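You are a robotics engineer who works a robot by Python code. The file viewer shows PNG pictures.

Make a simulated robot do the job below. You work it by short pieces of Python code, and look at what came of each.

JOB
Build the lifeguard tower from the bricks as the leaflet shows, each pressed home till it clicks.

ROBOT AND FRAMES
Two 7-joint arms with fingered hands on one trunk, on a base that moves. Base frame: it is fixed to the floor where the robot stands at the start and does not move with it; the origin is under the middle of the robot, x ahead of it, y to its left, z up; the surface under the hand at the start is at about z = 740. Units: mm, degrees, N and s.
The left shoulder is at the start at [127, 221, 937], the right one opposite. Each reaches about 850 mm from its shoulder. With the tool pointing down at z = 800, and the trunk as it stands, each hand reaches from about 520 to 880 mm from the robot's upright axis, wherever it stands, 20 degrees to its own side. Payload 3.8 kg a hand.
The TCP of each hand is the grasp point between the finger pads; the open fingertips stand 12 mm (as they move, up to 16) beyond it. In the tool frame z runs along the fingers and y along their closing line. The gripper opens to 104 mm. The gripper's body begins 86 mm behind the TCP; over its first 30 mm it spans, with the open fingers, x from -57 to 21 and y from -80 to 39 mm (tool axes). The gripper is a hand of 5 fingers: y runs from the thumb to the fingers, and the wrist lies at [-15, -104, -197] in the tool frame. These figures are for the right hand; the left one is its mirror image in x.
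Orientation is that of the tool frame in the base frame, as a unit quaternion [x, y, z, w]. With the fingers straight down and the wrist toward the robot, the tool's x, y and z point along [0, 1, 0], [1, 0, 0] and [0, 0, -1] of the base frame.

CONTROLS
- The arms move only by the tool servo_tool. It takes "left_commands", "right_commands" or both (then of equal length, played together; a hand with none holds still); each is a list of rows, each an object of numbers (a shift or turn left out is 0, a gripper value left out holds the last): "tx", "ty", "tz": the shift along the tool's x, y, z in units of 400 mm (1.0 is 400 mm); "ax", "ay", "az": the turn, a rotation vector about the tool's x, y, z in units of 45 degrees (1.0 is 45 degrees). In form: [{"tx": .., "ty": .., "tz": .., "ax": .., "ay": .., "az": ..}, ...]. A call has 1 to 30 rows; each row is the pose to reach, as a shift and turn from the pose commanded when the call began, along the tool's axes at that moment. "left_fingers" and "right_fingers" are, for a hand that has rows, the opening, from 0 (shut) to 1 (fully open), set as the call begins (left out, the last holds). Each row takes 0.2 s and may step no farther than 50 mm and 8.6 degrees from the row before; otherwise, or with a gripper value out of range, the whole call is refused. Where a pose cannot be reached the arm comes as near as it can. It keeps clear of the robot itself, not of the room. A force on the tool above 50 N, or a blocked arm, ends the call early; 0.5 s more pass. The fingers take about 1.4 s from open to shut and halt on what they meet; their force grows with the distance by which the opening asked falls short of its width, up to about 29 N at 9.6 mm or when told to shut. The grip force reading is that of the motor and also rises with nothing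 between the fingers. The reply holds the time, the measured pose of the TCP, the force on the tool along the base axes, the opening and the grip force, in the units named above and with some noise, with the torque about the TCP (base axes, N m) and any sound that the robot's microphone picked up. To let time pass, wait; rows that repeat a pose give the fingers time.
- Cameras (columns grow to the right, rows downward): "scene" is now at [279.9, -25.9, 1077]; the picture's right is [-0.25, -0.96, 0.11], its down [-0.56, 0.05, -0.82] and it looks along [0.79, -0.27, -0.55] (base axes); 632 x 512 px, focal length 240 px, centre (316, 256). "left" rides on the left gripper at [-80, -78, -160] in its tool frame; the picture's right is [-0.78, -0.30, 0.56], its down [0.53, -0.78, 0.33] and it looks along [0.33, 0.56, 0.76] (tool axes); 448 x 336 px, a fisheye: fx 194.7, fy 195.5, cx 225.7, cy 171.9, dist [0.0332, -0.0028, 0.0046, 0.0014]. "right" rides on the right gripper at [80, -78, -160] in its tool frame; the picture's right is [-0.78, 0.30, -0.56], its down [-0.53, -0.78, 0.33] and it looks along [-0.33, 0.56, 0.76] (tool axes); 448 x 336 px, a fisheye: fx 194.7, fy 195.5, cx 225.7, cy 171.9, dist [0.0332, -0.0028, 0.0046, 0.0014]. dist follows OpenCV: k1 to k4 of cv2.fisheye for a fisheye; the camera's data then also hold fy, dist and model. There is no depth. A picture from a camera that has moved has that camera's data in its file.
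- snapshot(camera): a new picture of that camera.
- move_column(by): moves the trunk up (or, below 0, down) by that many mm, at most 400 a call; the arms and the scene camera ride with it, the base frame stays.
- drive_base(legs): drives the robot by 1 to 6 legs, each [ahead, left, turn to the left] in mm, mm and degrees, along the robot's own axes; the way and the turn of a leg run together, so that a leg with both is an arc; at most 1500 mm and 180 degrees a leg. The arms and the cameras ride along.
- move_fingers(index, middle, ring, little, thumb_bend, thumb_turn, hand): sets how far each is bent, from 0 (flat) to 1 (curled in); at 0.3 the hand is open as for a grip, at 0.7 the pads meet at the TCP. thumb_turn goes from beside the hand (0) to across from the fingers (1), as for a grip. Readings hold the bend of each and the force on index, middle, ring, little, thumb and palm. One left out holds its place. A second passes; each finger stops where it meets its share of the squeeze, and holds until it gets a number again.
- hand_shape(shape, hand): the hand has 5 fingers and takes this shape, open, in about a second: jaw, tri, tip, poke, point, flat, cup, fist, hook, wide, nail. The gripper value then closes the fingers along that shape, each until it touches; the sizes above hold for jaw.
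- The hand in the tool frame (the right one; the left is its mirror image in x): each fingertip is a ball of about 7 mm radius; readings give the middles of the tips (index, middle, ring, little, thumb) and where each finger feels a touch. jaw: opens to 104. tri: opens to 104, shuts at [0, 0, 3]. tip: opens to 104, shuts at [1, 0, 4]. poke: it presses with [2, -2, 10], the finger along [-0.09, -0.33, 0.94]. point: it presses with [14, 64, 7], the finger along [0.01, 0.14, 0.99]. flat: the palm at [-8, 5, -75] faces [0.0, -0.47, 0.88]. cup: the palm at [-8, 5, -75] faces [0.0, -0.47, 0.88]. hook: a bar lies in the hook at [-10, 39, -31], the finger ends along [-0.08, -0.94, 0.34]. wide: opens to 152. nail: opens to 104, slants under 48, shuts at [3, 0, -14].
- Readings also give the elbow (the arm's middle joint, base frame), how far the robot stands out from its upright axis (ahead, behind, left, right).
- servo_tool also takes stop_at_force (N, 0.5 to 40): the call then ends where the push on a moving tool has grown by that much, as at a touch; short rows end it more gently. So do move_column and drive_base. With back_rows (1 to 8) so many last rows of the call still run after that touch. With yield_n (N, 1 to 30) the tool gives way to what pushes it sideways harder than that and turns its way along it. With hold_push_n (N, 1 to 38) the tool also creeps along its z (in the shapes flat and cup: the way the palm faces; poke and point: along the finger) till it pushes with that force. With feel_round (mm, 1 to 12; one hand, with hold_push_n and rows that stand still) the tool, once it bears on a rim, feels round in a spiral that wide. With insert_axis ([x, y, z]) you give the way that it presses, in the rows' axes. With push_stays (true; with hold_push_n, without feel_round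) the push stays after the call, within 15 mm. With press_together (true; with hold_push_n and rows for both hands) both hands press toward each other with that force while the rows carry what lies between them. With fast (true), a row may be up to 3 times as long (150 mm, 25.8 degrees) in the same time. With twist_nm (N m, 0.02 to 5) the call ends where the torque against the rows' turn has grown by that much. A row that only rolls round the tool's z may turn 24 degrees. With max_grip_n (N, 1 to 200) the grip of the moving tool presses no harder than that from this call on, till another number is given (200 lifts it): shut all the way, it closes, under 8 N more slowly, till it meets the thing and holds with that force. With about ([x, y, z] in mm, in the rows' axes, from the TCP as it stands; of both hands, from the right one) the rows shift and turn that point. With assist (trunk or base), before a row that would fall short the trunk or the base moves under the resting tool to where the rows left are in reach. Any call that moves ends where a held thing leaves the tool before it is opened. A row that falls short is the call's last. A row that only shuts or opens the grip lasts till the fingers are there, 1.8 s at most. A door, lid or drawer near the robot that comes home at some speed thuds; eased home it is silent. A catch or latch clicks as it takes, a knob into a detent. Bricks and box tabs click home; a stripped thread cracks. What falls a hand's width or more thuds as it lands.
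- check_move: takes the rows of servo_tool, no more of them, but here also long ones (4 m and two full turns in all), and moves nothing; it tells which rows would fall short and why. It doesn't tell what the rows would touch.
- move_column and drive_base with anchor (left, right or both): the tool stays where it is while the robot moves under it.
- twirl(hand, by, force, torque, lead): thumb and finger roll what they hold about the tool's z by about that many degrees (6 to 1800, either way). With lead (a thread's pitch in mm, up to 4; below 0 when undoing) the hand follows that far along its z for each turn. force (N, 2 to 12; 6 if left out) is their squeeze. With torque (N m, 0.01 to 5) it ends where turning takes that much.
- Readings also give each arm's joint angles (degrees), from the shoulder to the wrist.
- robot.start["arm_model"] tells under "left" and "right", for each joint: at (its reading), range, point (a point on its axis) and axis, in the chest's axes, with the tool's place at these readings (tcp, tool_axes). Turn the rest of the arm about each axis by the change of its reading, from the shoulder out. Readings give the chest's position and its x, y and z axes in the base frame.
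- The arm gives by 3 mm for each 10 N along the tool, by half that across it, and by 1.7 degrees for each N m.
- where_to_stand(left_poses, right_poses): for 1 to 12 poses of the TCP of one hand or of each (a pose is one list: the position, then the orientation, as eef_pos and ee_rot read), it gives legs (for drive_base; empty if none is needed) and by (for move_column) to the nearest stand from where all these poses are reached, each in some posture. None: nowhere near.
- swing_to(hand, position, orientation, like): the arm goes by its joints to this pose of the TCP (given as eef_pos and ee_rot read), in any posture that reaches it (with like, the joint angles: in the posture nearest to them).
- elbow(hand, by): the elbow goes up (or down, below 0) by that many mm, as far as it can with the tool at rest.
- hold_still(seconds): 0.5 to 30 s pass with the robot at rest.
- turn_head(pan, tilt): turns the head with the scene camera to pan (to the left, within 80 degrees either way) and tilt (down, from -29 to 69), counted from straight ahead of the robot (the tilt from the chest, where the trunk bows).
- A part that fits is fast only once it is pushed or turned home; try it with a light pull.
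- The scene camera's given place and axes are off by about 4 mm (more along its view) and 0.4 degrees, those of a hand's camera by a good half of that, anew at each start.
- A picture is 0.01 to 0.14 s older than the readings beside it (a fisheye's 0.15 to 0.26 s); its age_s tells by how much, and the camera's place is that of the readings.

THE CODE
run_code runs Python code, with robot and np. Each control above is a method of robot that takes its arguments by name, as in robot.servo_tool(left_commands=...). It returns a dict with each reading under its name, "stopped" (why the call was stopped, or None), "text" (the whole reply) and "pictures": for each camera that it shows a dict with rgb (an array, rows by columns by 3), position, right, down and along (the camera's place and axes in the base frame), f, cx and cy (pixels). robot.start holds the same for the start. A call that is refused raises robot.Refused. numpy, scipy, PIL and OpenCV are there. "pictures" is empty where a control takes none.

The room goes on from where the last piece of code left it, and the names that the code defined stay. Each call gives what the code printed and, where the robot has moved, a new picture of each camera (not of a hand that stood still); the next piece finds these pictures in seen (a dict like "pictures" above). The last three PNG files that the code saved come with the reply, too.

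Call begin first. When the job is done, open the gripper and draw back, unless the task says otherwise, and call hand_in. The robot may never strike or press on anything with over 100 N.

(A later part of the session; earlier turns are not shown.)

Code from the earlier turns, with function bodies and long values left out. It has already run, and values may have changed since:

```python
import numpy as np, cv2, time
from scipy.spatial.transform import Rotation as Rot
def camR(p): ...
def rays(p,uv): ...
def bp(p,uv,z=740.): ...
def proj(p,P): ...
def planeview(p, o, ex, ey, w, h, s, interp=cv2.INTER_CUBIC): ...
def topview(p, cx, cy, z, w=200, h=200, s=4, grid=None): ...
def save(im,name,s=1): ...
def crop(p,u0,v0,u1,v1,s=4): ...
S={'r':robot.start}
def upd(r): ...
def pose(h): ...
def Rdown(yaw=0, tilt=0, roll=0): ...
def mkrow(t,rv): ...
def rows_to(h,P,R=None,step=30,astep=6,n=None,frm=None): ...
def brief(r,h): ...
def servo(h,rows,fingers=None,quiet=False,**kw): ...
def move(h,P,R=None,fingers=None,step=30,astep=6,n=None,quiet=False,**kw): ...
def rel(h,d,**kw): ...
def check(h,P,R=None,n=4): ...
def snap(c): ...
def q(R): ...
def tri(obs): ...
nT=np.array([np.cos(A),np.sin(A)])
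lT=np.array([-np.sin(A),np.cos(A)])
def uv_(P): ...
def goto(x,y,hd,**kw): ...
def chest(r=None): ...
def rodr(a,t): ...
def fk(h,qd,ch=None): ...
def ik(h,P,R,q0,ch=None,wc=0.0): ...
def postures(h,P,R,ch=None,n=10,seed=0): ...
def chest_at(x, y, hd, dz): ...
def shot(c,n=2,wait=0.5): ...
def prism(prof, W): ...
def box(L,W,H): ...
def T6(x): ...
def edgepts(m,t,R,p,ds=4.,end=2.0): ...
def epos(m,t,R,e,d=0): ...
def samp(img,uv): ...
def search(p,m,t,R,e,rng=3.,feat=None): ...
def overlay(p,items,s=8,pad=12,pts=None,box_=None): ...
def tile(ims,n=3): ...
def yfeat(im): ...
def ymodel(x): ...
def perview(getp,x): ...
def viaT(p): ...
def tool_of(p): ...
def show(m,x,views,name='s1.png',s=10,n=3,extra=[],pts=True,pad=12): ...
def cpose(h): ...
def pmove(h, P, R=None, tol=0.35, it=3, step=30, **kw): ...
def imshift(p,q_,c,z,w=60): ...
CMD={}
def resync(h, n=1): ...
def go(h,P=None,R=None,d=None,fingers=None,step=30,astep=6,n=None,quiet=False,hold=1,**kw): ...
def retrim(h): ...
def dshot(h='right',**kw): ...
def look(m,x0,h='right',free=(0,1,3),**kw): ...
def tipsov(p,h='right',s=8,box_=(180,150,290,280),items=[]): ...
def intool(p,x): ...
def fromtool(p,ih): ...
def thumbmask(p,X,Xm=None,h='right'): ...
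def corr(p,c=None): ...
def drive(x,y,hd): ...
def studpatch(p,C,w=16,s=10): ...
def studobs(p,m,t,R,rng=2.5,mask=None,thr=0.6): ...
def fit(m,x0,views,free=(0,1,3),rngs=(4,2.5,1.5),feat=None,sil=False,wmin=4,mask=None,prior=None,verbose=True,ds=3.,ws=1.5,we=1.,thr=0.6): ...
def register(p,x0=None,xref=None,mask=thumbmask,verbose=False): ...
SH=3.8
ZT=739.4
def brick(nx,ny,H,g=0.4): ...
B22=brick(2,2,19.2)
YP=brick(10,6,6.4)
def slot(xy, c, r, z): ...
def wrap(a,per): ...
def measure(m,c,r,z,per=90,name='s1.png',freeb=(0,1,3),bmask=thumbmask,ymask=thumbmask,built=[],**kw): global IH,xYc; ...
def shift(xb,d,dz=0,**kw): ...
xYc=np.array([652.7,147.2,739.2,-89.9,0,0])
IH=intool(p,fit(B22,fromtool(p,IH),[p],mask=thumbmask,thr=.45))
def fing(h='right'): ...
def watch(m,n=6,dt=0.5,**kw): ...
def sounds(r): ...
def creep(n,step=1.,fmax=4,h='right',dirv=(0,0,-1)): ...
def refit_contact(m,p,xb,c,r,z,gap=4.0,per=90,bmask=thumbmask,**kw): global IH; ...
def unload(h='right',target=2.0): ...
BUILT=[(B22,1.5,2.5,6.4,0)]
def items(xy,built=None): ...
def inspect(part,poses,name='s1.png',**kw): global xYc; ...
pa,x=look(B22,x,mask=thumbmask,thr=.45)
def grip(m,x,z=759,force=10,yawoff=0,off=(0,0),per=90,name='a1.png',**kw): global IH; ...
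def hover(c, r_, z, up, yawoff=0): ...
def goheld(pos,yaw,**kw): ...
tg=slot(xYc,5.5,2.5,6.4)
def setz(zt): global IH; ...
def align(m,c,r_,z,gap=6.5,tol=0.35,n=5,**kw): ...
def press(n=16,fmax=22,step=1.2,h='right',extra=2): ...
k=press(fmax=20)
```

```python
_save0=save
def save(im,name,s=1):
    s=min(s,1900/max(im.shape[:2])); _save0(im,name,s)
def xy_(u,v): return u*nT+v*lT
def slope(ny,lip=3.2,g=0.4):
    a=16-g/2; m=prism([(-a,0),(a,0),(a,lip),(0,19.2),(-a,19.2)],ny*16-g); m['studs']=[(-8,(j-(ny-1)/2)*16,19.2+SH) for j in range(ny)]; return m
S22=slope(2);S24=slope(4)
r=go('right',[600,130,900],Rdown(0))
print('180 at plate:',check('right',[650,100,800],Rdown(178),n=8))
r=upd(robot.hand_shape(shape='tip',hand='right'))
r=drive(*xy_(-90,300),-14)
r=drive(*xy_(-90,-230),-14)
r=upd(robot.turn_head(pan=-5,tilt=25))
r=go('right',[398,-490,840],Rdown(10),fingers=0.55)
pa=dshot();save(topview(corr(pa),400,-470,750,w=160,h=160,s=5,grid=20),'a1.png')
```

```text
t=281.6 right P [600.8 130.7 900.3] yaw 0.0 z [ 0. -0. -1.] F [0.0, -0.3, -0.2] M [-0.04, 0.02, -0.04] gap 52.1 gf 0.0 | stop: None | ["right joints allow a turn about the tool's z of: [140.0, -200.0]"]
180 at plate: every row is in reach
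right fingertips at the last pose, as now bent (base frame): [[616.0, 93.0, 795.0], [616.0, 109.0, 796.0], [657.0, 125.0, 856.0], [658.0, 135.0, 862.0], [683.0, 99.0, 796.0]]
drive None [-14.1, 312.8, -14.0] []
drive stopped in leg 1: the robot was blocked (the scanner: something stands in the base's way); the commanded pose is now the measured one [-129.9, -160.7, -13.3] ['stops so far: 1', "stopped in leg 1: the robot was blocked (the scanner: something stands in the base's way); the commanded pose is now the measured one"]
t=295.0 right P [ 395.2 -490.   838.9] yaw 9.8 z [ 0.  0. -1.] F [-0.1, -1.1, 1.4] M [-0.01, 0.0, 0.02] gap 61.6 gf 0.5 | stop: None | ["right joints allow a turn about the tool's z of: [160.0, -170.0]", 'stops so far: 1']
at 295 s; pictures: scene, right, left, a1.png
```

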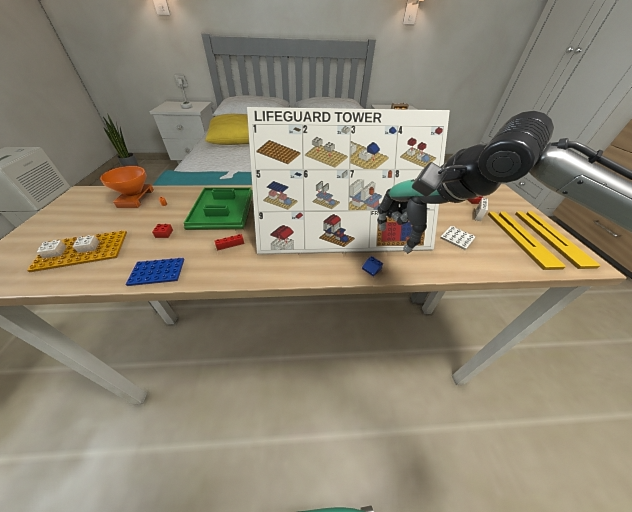

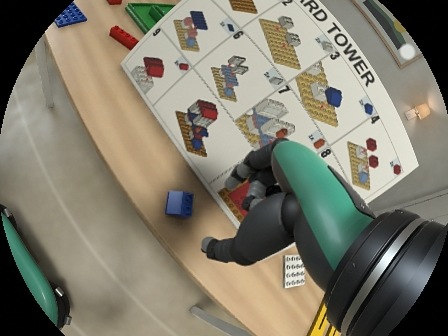

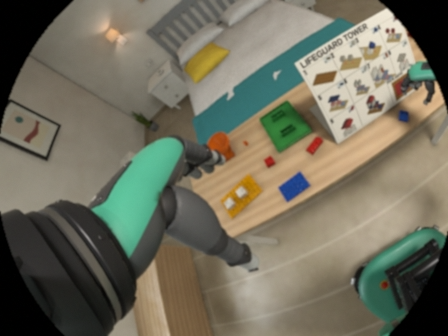

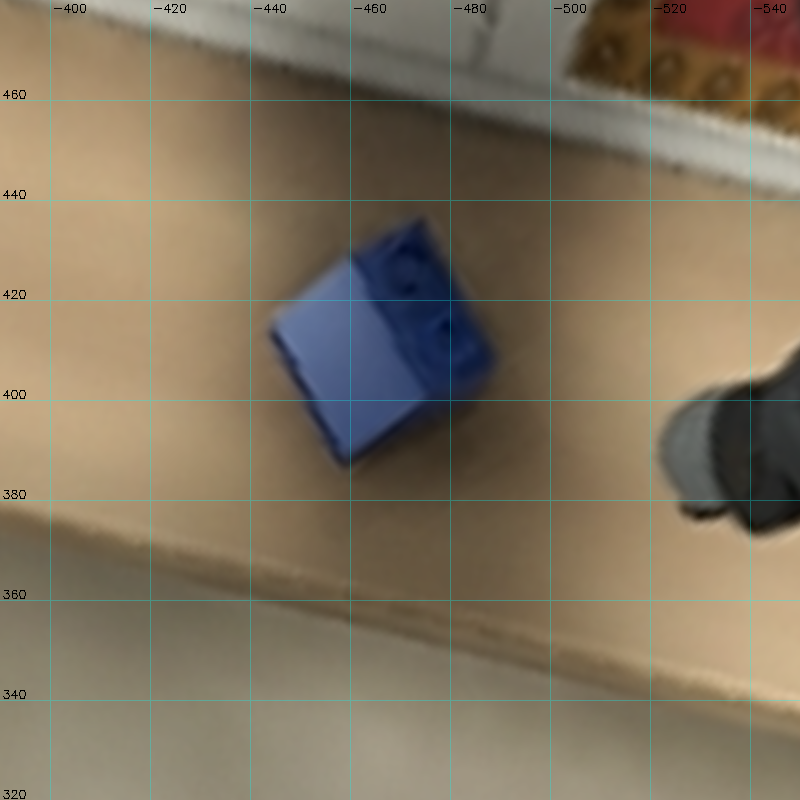

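```python
print(S['r']['stands out'],S['r']['right_elbow'])
r=upd(robot.turn_head(pan=-80,tilt=55)); ps=shot('scene')
save(ps['rgb'],'a1.png',2)
r=upd(robot.turn_head(pan=-80,tilt=10)); ps2=shot('scene')
save(ps2['rgb'],'a2.png',2)
```

```text
[637.0, 343.0, 531.0, 542.0] [13.1, -674.5, 957.3]
at 300 s; pictures: scene, a1.png, a2.png
```

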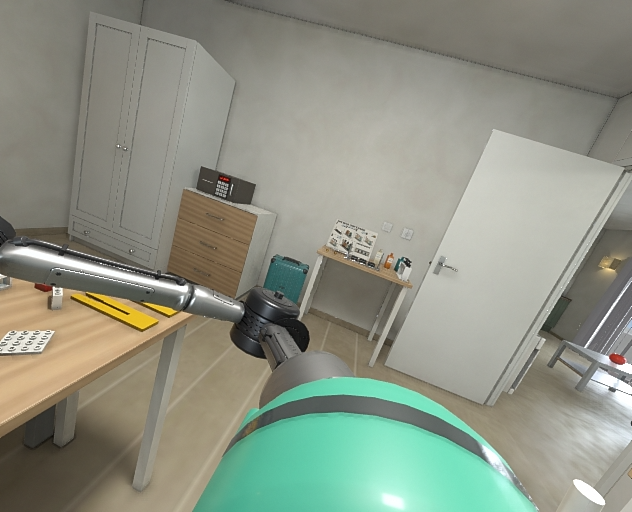

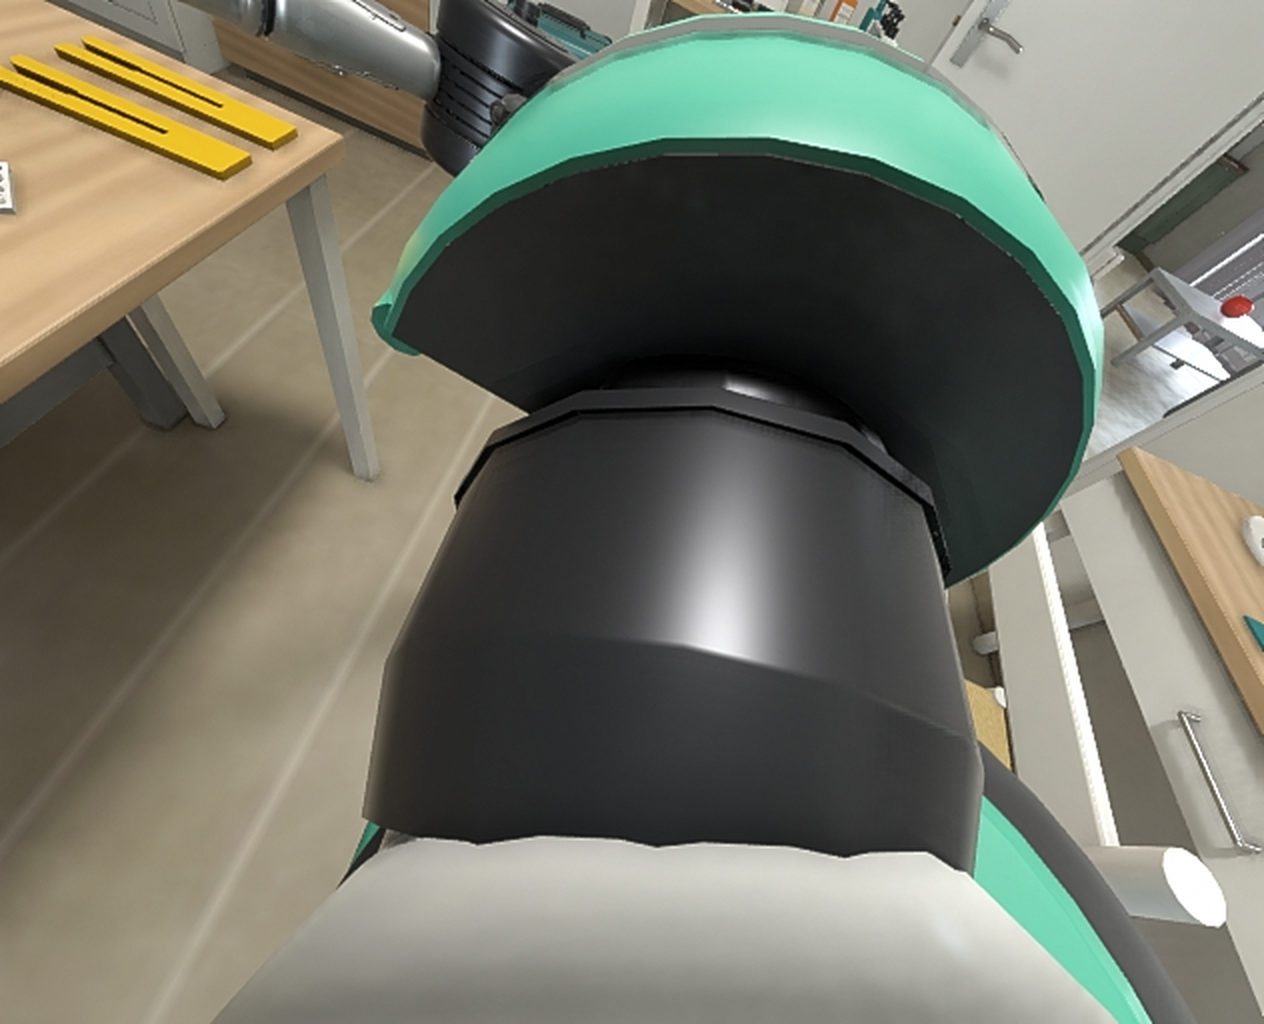

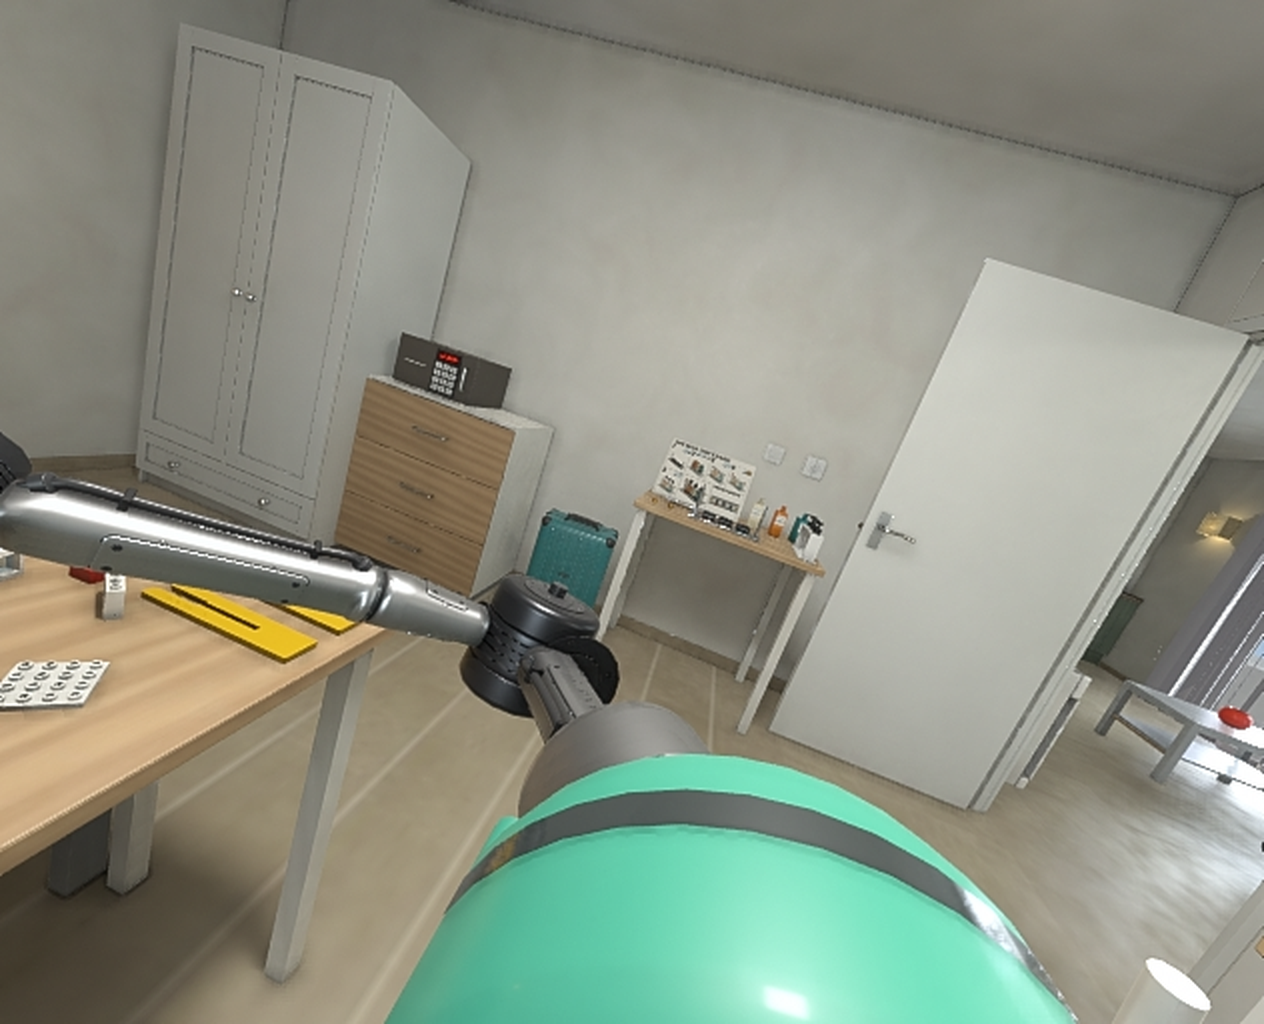

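```python
r=upd(robot.turn_head(pan=-10,tilt=25))
x=fit(S22,[412,-466,739,119],[pa],thr=.45,mask=thumbmask)
R=Rdown(x[3]-90);P=np.r_[x[:2],800]-R@[5,0,0]
r=go('right',P+[0,0,20],R,fingers=0.5);r=go('right',P,R);print(retrim('right'))
pb,x=look(S22,x,thr=.45,mask=thumbmask)
for lip in (2,3.2,4.5,6):
    print(lip,end=' ');fit(slope(2,lip),x,[pa,pb],free=(0,1,2,3),thr=.45,mask=thumbmask,rngs=(2,1.5))
x=fit(S22,x,[pb,pa],thr=.45,mask=thumbmask,rngs=(2,1.5));show(S22,x,[pb,pa],name='a1.png',n=2,s=14)
```

```text
fit [ 411.38 -466.02  739.    117.23    0.      0.  ] edges 62 studs 2 med 0.28
t=302.8 right P [ 410.9 -471.1  819.3] yaw 27.3 z [-0.  0. -1.] F [-0.1, 0.8, -0.5] M [0.01, -0.03, 0.02] gap 50.1 gf 0.1 | stop: None | ["right joints allow a turn about the tool's z of: [180.0, -150.0]", 'stops so far: 1']
t=303.5 right P [ 412.1 -471.5  798.4] yaw 27.3 z [-0. -0. -1.] F [0.1, -0.5, 0.1] M [-0.04, -0.03, 0.0] gap 50.1 gf 0.1 | stop: None | ["right joints allow a turn about the tool's z of: [180.0, -160.0]", 'stops so far: 1']
[-1.43 -0.33 -0.68]
fit [ 408.89 -464.58  739.    115.93    0.      0.  ] edges 64 studs 2 med 0.25
2 fit [ 410.85 -465.8   738.61  116.86    0.      0.  ] edges 121 studs 3 med 0.30
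3.2 fit [ 411.08 -465.96  737.78  116.7     0.      0.  ] edges 120 studs 3 med 0.40
4.5 fit [ 411.65 -465.92  734.98  114.66    0.      0.  ] edges 117 studs 2 med 0.55
6 fit [ 411.25 -465.79  735.54  113.64    0.      0.  ] edges 124 studs 2 med 0.52
fit [ 410.58 -465.89  739.    117.09    0.      0.  ] edges 115 studs 3 med 0.35
at 304 s; pictures: scene, right, a1.png
```

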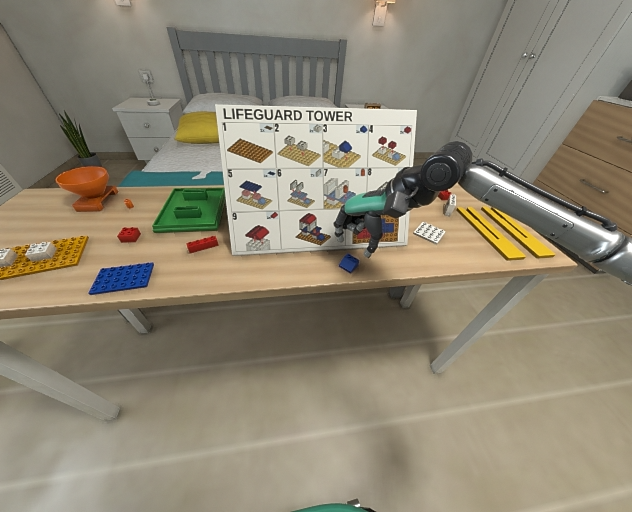

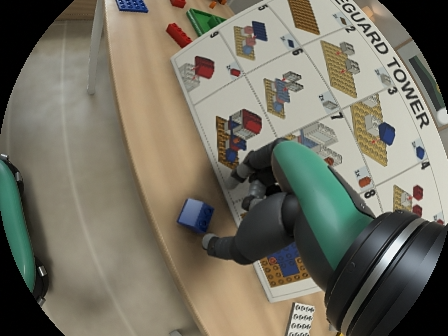

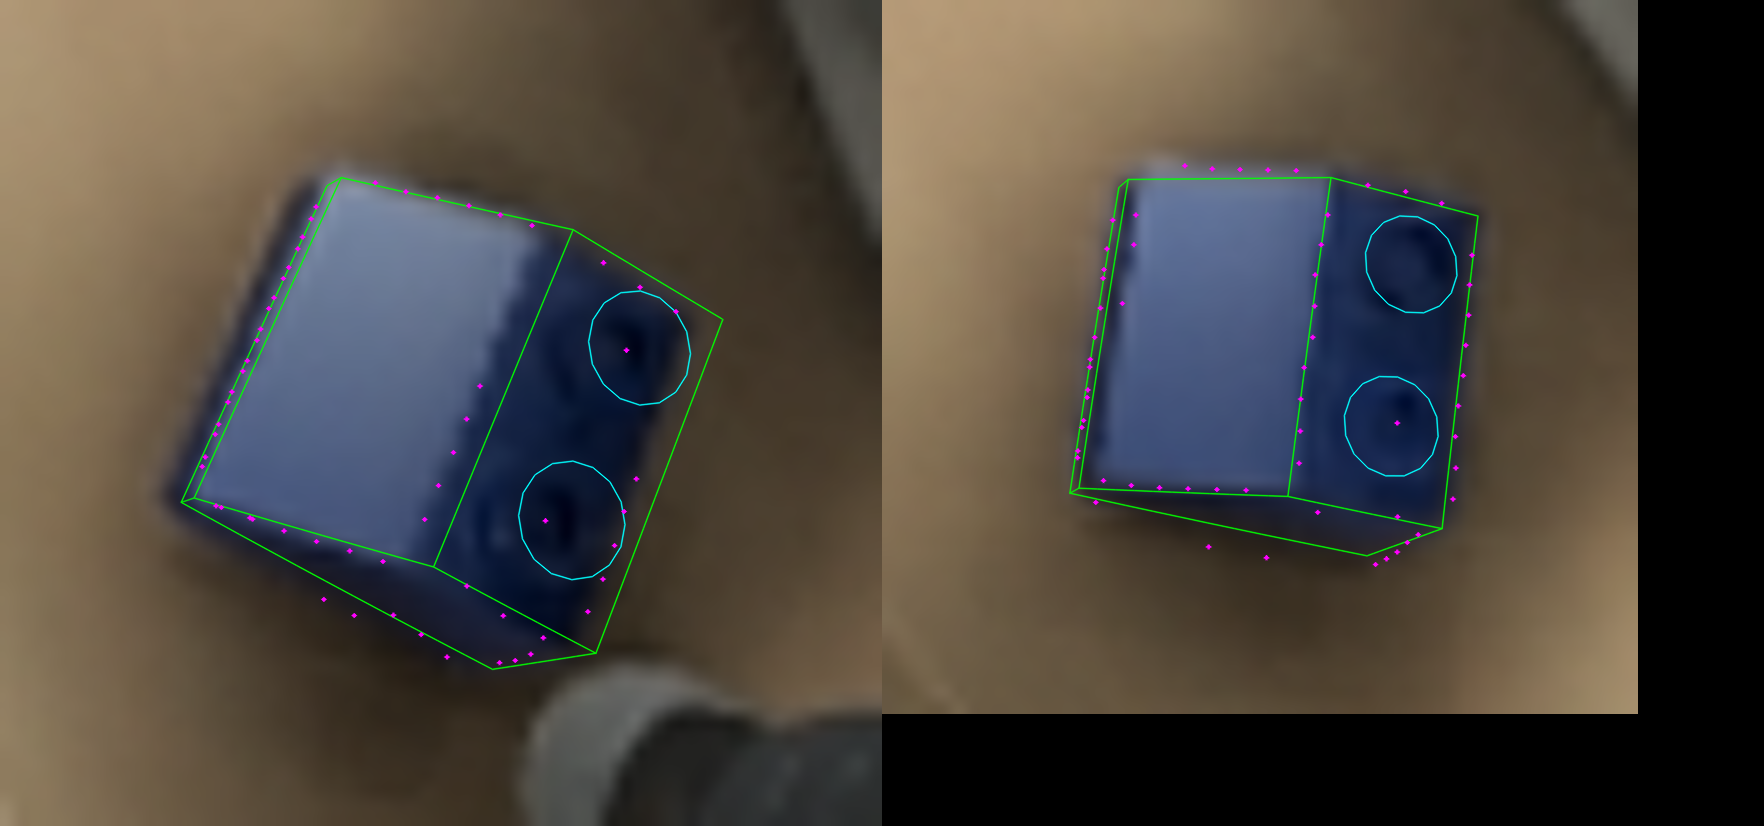

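```python
def bfeat(im): return im[...,2:3]*1.3-im[...,0:1]
def nolip(p,X,Xm): return thumbmask(p,X)&~((Xm[:,0]>15)&(Xm[:,2]<0.1))
for lip in (3.2,4.5,5.5,6.4,7.5):
    for pp,x0 in ((pb,[408.5,-464,739,117]),(pa,[411.4,-466,739,117])):
        print(lip,end=' ');xx=fit(slope(2,lip),x0,[pp],thr=.45,mask=nolip,rngs=(2.5,2,1.5))
S22=slope(2,5.5);x=fit(S22,[408.5,-464,739,117],[pb],thr=.45,mask=nolip,rngs=(2.5,2,1.5));show(S22,x,[pb],name='a1.png',n=1,s=16)
```

```text
3.2 fit [ 408.69 -464.42  739.    116.97    0.      0.  ] edges 56 studs 2 med 0.26
3.2 fit [ 411.34 -465.94  739.    117.47    0.      0.  ] edges 52 studs 2 med 0.24
4.5 fit [ 408.61 -464.45  739.    117.3     0.      0.  ] edges 55 studs 2 med 0.21
4.5 fit [ 411.28 -466.    739.    117.65    0.      0.  ] edges 49 studs 2 med 0.21
5.5 fit [ 408.57 -464.48  739.    117.41    0.      0.  ] edges 56 studs 2 med 0.18
5.5 fit [ 411.25 -466.04  739.    117.91    0.      0.  ] edges 51 studs 2 med 0.20
6.4 fit [ 408.52 -464.51  739.    117.68    0.      0.  ] edges 56 studs 2 med 0.15
6.4 fit [ 411.21 -466.05  739.    118.04    0.      0.  ] edges 51 studs 2 med 0.16
7.5 fit [ 408.42 -464.52  739.    118.02    0.      0.  ] edges 57 studs 2 med 0.14
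7.5 fit [ 411.11 -466.02  739.    118.19    0.      0.  ] edges 51 studs 2 med 0.13
fit [ 408.57 -464.48  739.    117.41    0.      0.  ] edges 56 studs 2 med 0.18
at 304 s; pictures: a1.png
```

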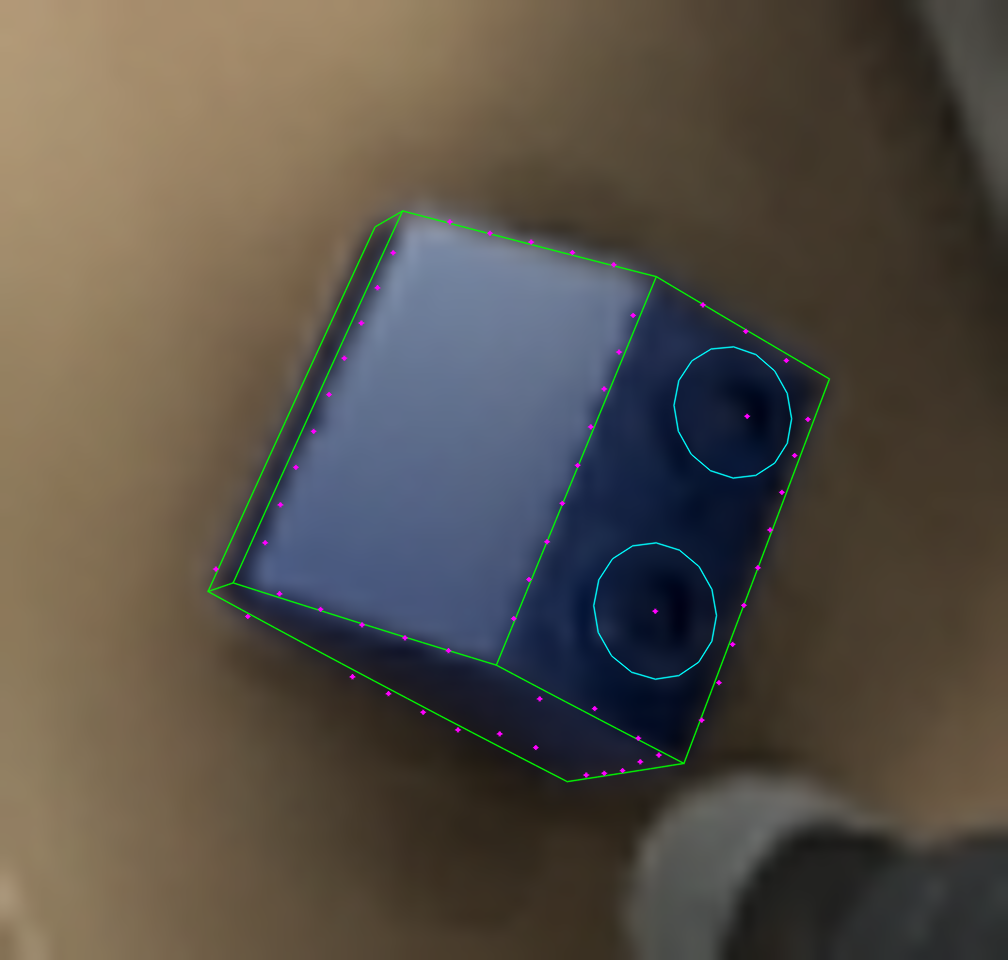

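```python
S22=slope(2,6.6);S24=slope(4,6.6)
x=fit(S22,x,[pb],thr=.45,mask=nolip,rngs=(2,1.5))
def grip(m,x,z=759,force=10,yawoff=0,off=(0,0),name='a1.png',mask=thumbmask,**kw):
    global IH
    def tgt(x):
        R=Rdown(x[3]+yawoff); return np.r_[x[:2],z]-R@[off[0],off[1],0],R
    P,R=tgt(x); r=go('right',np.r_[P[:2],CMD['right'][0][2]],R,quiet=True)
    r=go('right',P,R,step=7,quiet=True);print('F',r['right_contact_force'],r['right_finger forces'])
    pb,x=look(m,x,mask=mask,thr=.45,rngs=(2.5,1.5),**kw)
    P,R=tgt(x)
    if np.linalg.norm(P-CMD['right'][0])>0.7: r=go('right',P,R,quiet=True)
    r=go('right',fingers=0.0,max_grip_n=force,hold=3,quiet=True);fing()
    pc,x2=look(m,x,mask=mask,thr=.45,rngs=(2.5,1.5),**kw); IH=intool(pc,x2); print('in hand',IH[0],'dn',pb['dn'],pc['dn'])
    x3=fit(m,x2,[pc],free=range(6),mask=mask,thr=.45,rngs=(2,1.5),**kw);print('free',intool(pc,x3)[0])
    save(tile([overlay(pb,[(m,*T6(x))],s=8,pad=25),overlay(pc,[(m,*T6(x2))],s=8,pad=25)],2),name)
    return x2
x2=grip(S22,x,z=758.5,yawoff=-90,off=(4.5,0),mask=nolip)
r=go('right',d=[0,0,25],step=8)
r=go('right',d=[-30,8,60]);fing()
p=dshot();x3=fit(S22,fromtool(p,IH),[p],free=range(6),mask=nolip,thr=.45,rngs=(3,2,1.5));print(intool(p,x3)[0]);show(S22,x3,[p],name='a2.png',n=1,s=14)
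```

```text
fit [ 408.5  -464.52  739.    117.74    0.      0.  ] edges 56 studs 2 med 0.16
F [-0.3, 0.2, 0.3] [0.1, 0.0, 0.1, 0.0, 0.1, 0.0]
fit [ 407.39 -467.02  739.    117.2     0.      0.  ] edges 56 studs 1 med 0.13
gap 27.9 gf 10.2 tips [[0.5, 19.7, 4.5], [-8.6, -4.0, -55.3], [-0.1, -20.7, 2.8]] ff [8.7, 0.1, 0.0, 0.0, 8.7, 0.1] touch [[0.4, 16.3, 3.7], None, None, None, [-0.1, -16.2, 2.8]]
fit [ 407.99 -466.43  739.    118.67    0.      0.  ] edges 42 studs 2 med 0.15
in hand [ 4.71  0.86 19.51] dn [ 0.43 -0.37 -0.65] [ 0.29 -0.42 -1.2 ]
fit [ 410.02 -467.19  736.54  119.48   -0.99    1.37] edges 42 studs 2 med 0.08
free [ 3.09  2.32 21.96]
t=311.6 right P [ 410.3 -471.9  782.9] yaw 27.2 z [-0.  0. -1.] F [-0.9, -0.8, 0.7] M [0.0, -0.01, 0.04] gap 27.8 gf 10.2 | stop: None | ["right joints allow a turn about the tool's z of: [170.0, -160.0]", 'stops so far: 1']
t=312.9 right P [ 380.4 -465.2  841.1] yaw 27.2 z [-0.  0. -1.] F [-0.4, 0.2, 0.1] M [0.0, 0.0, 0.01] gap 28.0 gf 9.9 | stop: None | ["right joints allow a turn about the tool's z of: [170.0, -170.0]", 'stops so far: 1']
gap 28.0 gf 9.9 tips [[0.5, 19.7, 4.5], [-9.6, -1.3, -59.0], [0.9, -20.8, 3.2]] ff [9.3, 0.0, 0.0, 0.1, 9.3, 0.0] touch [[0.2, 16.2, 4.3], None, None, None, [0.9, -16.4, 2.5]]
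fit [ 379.97 -458.79  821.04  117.74    0.22    0.07] edges 41 studs 1 med 0.11
[ 3.47  2.44 22.46]
at 313 s; pictures: scene, right, a1.png, a2.png
```

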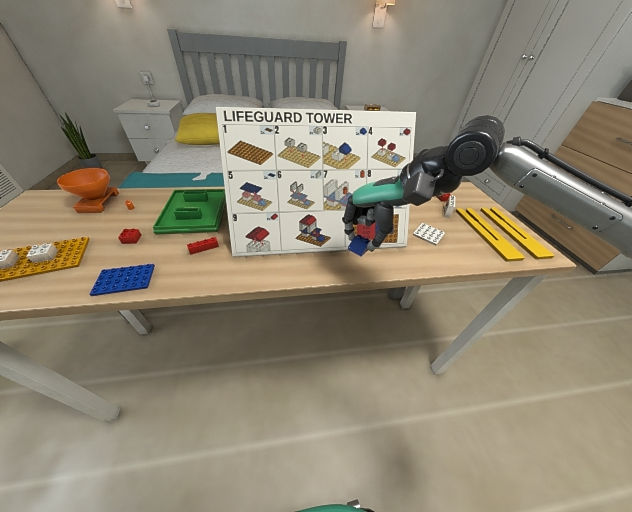

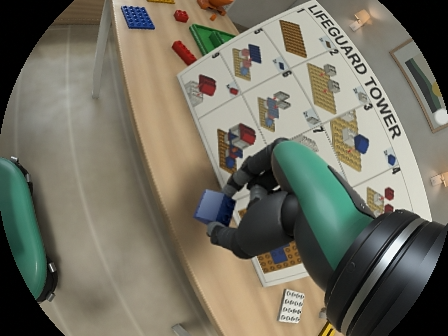

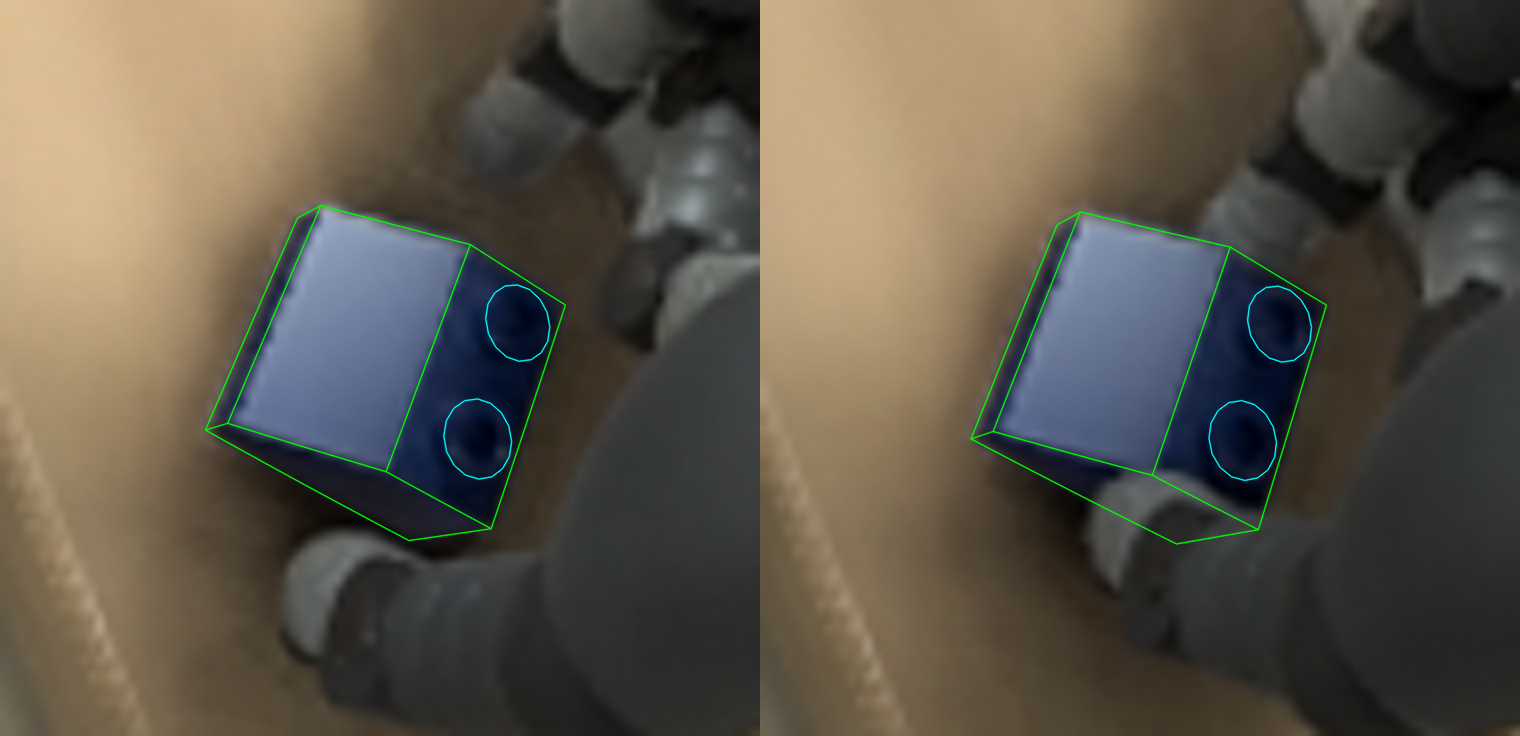

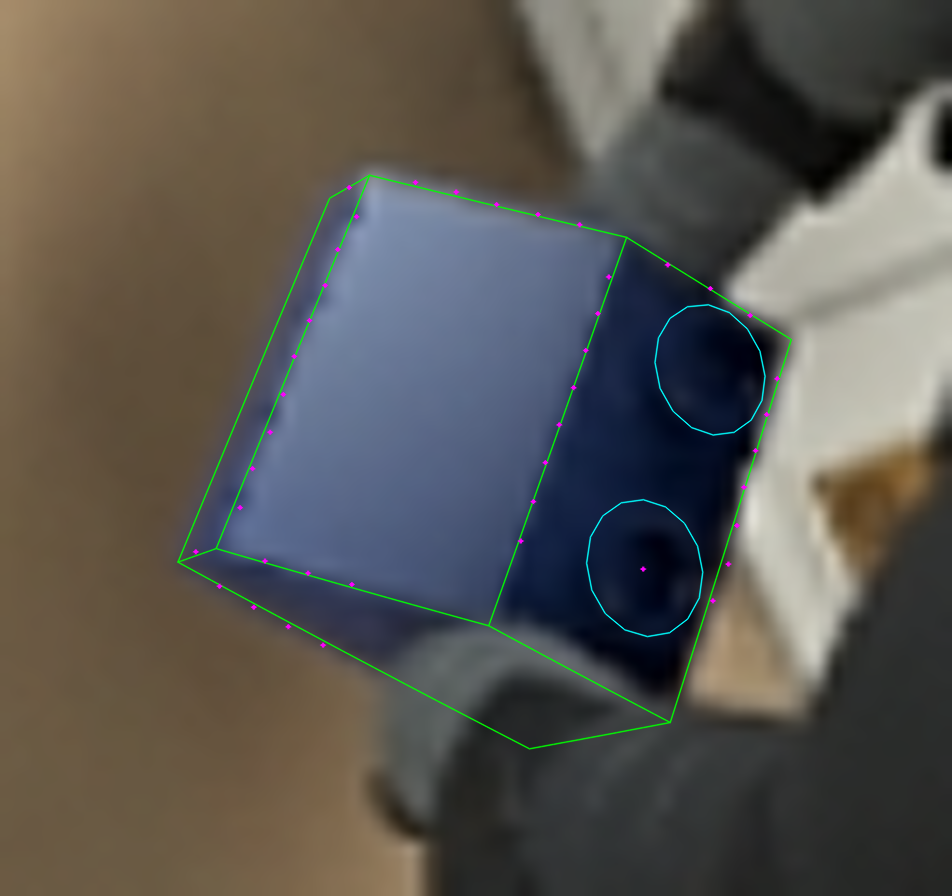

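```python
IH=intool(p,fit(S22,fromtool(p,IH),[p],mask=nolip,thr=.45));setz(20.7)
r=go('right',[330,-410,890],Rdown(0))
r=drive(*xy_(-50,-150),-14)
r=drive(*xy_(-20,330),-14)
r=drive(90,300,-5)
for y in (0,60,120,180):
    xx,e,m=ik('right',np.array([648,96,770.]),Rdown(y),np.array([87,40,-68,113,45,-85,61.-y]),wc=2);print(y,np.round(xx),e.round(1),m.round())
r=go('right',[630,110,850],Rdown(0))
r=go('right',[640,100,850],Rdown(90))
r=go('right',[648,100,850],Rdown(179));print(r['right_joint angles'],r['right_elbow'])
r=upd(robot.turn_head(pan=-15,tilt=30))
```

```text
fit [ 378.13 -458.22  824.    116.57   -0.03   -0.01] edges 41 studs 1 med 0.15
t=314.9 right P [ 330.3 -410.6  890.1] yaw -0.2 z [ 0. -0. -1.] F [-0.2, 0.5, 0.3] M [0.01, 0.03, -0.01] gap 28.0 gf 9.7 | stop: None | ["right joints allow a turn about the tool's z of: [140.0, -210.0]", 'stops so far: 1']
drive None [-82.5, -133.3, -13.3] ['stops so far: 1']
drive None [60.5, 323.8, -14.0] ['stops so far: 1']
drive None [87.8, 305.6, -5.0] ['stops so far: 1']
0 [ 94.  57. -80. 118.  51. -71.  60.] 0.0 26.0
60 [ 82.  55. -61. 100.  92. -65. -27.] 0.0 44.0
120 [102.  38. -84.  69. 121. -92. -94.] 0.0 23.0
180 [ 116.   18. -111.   53.  124. -111. -151.] 0.1 4.0
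t=322.9 right P [629.6 108.9 851.2] yaw -0.0 z [ 0.  0. -1.] F [-0.2, 0.3, -0.4] M [0.01, -0.02, 0.0] gap 28.0 gf 10.1 | stop: None | ["right joints allow a turn about the tool's z of: [140.0, -210.0]", 'stops so far: 1']
t=326.4 right P [640.6  99.8 848.6] yaw 89.9 z [ 0.   -0.01 -1.  ] F [-0.3, -0.2, -0.1] M [0.0, -0.03, -0.02] gap 27.4 gf 9.5 | stop: None | ["right joints allow a turn about the tool's z of: [230.0, -110.0]", 'stops so far: 1']
t=330.1 right P [648.7  96.9 850.4] yaw 179.1 z [-0.   -0.01 -1.  ] F [-0.2, -0.3, 0.2] M [0.01, 0.0, 0.02] gap 26.5 gf 10.1 | stop: None | ["right joints allow a turn about the tool's z of: [140.0, -20.0]", 'stops so far: 1']
[127.1, 14.7, -121.0, 51.2, 136.7, -115.6, -151.8] [444.2, -0.9, 1079.4]
at 331 s; pictures: scene, right, left
```

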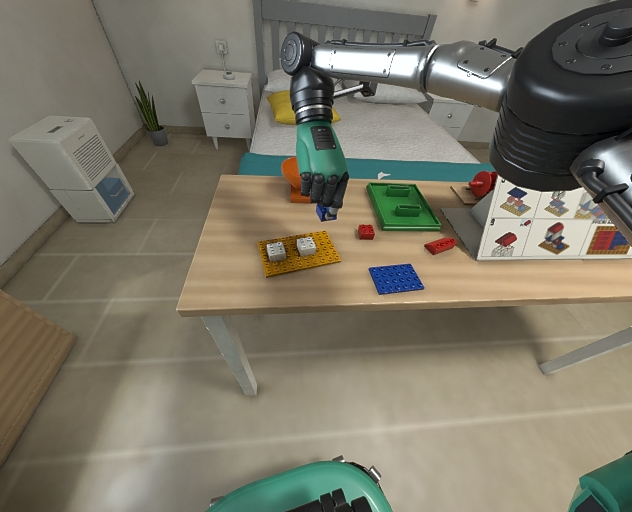

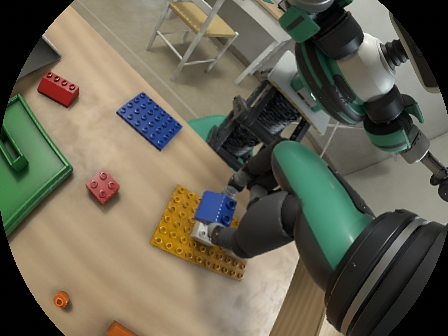

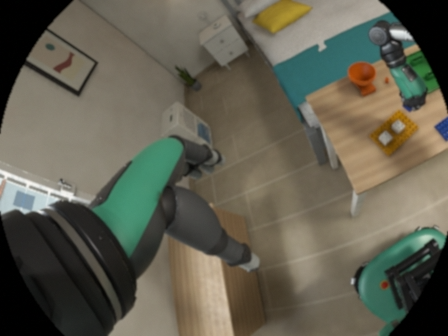

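```python
q0=np.array(S['r']['right_joint angles'])
for dz in (50,100,150):
  for st in [(88,305,-5),(140,305,-5),(180,305,-5),(140,240,-5),(190,240,-5),(140,305,10)]:
    xx,e,m=ik('right',np.array([648,100,768.]),Rdown(180),q0,chest_at(*st,dz),wc=2);print(dz,st,np.round(xx),e.round(1),m.round())
```

```text
50 (88, 305, -5) [ 116.   17. -112.   52.  125. -112. -151.] 0.1 3.0
50 (140, 305, -5) [ 119.   28. -111.   74.  126. -106. -141.] 0.0 9.0
50 (180, 305, -5) [ 120.   35. -110.   87.  125. -104. -135.] 0.0 11.0
50 (140, 240, -5) [ 117.   20. -108.   71.  128. -105. -136.] 0.0 10.0
50 (190, 240, -5) [ 118.   28. -106.   87.  127. -101. -128.] 0.0 14.0
50 (140, 305, 10) [ 122.   56. -111.   92.  122. -106. -135.] 0.0 9.0
100 (88, 305, -5) [ 101.    8. -108.   32.  116. -112. -161.] 0.1 3.0
100 (140, 305, -5) [ 106.   23. -109.   62.  120. -105. -147.] 0.0 10.0
100 (180, 305, -5) [ 107.   30. -109.   77.  120. -102. -140.] 0.0 13.0
100 (140, 240, -5) [ 104.   15. -107.   59.  121. -104. -142.] 0.0 11.0
100 (190, 240, -5) [ 105.   24. -107.   78.  121. -100. -133.] 0.0 15.0
100 (140, 305, 10) [ 107.   51. -108.   83.  117. -102. -140.] 0.0 13.0
150 (88, 305, -5) [  87.   -2.  -96.   11.   98. -110. -171.] 16.1 1.0
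150 (140, 305, -5) [  92.   15. -106.   45.  113. -105. -155.] 0.0 10.0
150 (180, 305, -5) [  93.   24. -107.   64.  114. -101. -147.] 0.0 14.0
150 (140, 240, -5) [  90.    6. -104.   40.  113. -105. -151.] 0.1 10.0
150 (190, 240, -5) [  92.   18. -105.   65.  115.  -99. -140.] 0.0 16.0
150 (140, 305, 10) [  93.   44. -105.   71.  113. -100. -145.] 0.0 15.0
at 331 s; pictures: none, as the robot has not moved
```

```python
r=upd(robot.drive_base(legs=[[85,-25,0]],anchor='right'));brief(r,'right');print(r['robot x, y, heading'],r['right_joint angles']);resync('right');resync('left')
tg=slot(xYc,7.5,2.5,6.4)
r=goheld([tg[0],tg[1]-4,ZT+70],tg[3]);r=goheld([tg[0],tg[1]-4,ZT+42],tg[3],step=12);print(retrim('right'),r['right_joint angles'])
xYc[2]=739.4
p=dshot();xYc=fit(YP,xYc,[p],free=(0,1,2,3),we=0,rngs=(6,4,2,1.5),mask=thumbmask,thr=.7)
p,xb,d=measure(S22,7.5,2.5,6.4,per=360,bmask=nolip,name='a1.png')
```

```text
t=333.8 right P [649.9  97.5 851.3] yaw 179.0 z [-0.  0. -1.] F [0.0, 0.2, 0.2] M [0.02, -0.02, 0.04] gap 26.4 gf 9.9 | stop: None | ['stops so far: 1']
[173.8, 270.6, -4.9] [134.2, 26.2, -119.4, 82.3, 140.8, -104.4, -136.5]
t=334.6 right P [649.   97.7 828.5] yaw -179.7 z [ 0. -0. -1.] F [0.2, 0.0, 0.8] M [0.02, 0.01, 0.03] gap 26.4 gf 9.8 | stop: None | ["right joints allow a turn about the tool's z of: [130.0, -50.0]", 'stops so far: 1']
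t=336.0 right P [648.5  96.6 801.9] yaw -179.7 z [ 0. -0. -1.] F [-0.5, 0.0, 0.2] M [0.01, 0.03, 0.02] gap 26.4 gf 10.1 | stop: None | ["right joints allow a turn about the tool's z of: [120.0, -50.0]", 'stops so far: 1']
[-0.35  0.57 -0.45] [129.9, 25.8, -121.5, 83.1, 137.2, -99.7, -138.8]
fit [648.64 146.63 739.83 -90.44   0.     0.  ] edges 0 studs 18 med 0.08
fit [648.73 146.59 739.85 -90.47   0.     0.  ] edges 0 studs 18 med 0.08
   studs 2 target-held [ -0.2    5.51 -34.7   -2.02] tilt [-0.01  0.1 ] in hand [ 3.49  0.62 20.7 ]
   edges 34 target-held [  0.02   5.1  -34.7   -1.91] tilt [-0.01  0.1 ] in hand [ 3.07  0.84 20.7 ]
   both 37 target-held [ -0.1    5.39 -34.7   -1.69] tilt [-0.01  0.1 ] in hand [ 3.37  0.73 20.7 ]
at 337 s; pictures: scene, right, left, a1.png
```

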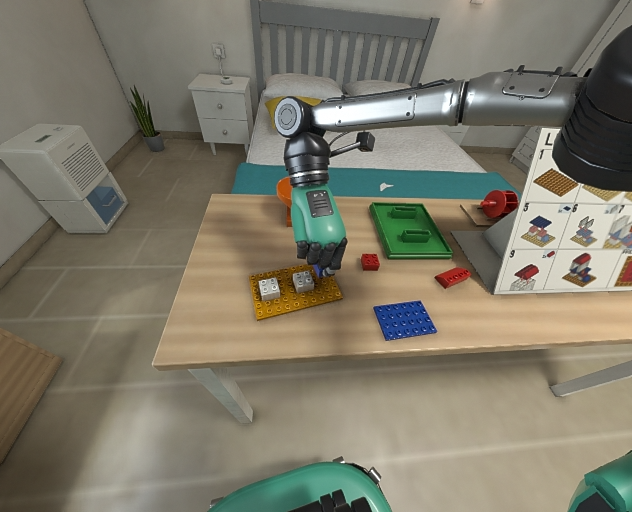

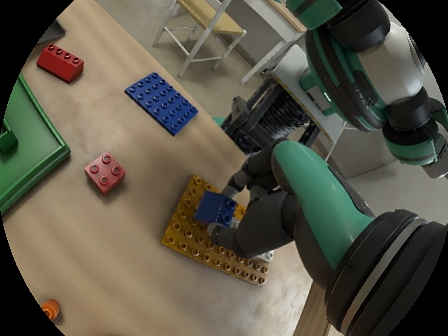

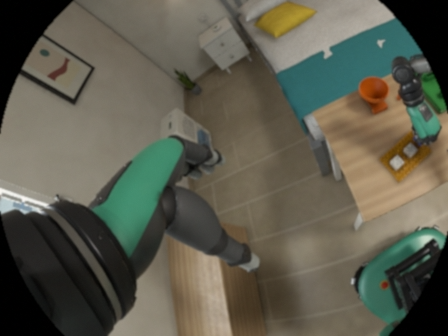

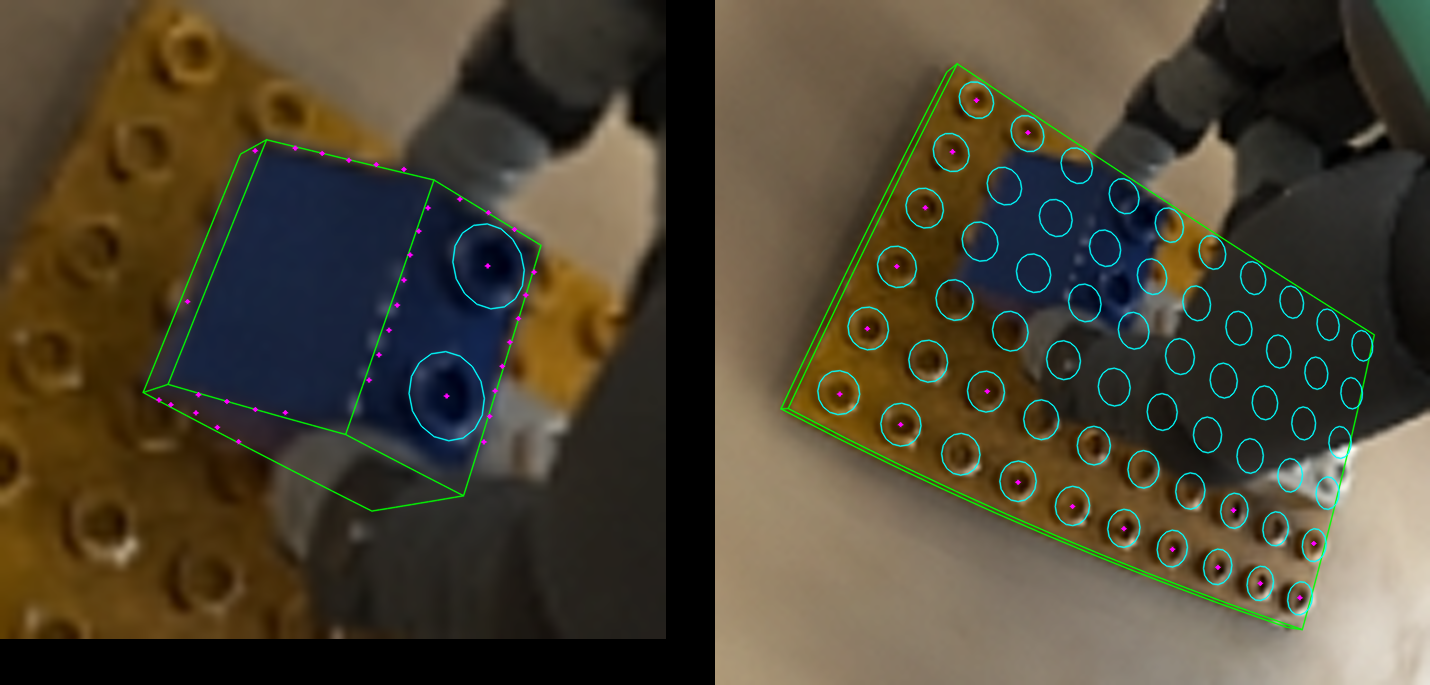

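```python
def nolip2(p,X,Xm): return thumbmask(p,X)&~((Xm[:,0]>15)&(Xm[:,2]>6))
x3=fit(S22,xb,[p],free=range(6),mask=nolip2,thr=.45,rngs=(2,1.5));print(intool(p,x3)[0])
r=shift(xb,d-[0,2.5,0,0],quiet=True)
r=go('right',d=[0,0,-27],step=5)
p,xb,d=measure(S22,7.5,2.5,6.4,per=360,bmask=nolip2,name='a1.png')
x3=fit(S22,xb,[p],free=range(6),mask=nolip2,thr=.45,rngs=(2,1.5));print(intool(p,x3)[0])
```

```text
fit [647.13  94.33 778.84 -88.15  -0.94  -0.08] edges 43 studs 2 med 0.13
[ 2.23  2.03 22.81]
t=339.3 right P [648.3 100.3 773.2] yaw 178.9 z [ 0. -0. -1.] F [-0.3, -0.1, 0.9] M [0.01, -0.01, -0.02] gap 26.4 gf 10.3 | stop: None | ["right joints allow a turn about the tool's z of: [110.0, -50.0]", 'stops so far: 1']
fit [649.32 145.13 739.   -90.36   0.     0.  ] edges 0 studs 14 med 0.05
   studs 2 target-held [ 0.66  1.1  -8.55 -0.67] tilt [-0.13  0.13] in hand [ 3.44  0.67 20.7 ]
   edges 40 target-held [ 0.79  0.93 -8.55 -0.17] tilt [-0.13  0.13] in hand [ 3.26  0.81 20.7 ]
   both 41 target-held [ 0.75  1.02 -8.55 -0.2 ] tilt [-0.13  0.13] in hand [ 3.35  0.77 20.7 ]
fit [647.66  96.49 752.99 -89.83  -0.6   -0.43] edges 39 studs 2 med 0.08
[ 2.99  1.37 21.65]
at 340 s; pictures: scene, right, a1.png
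```

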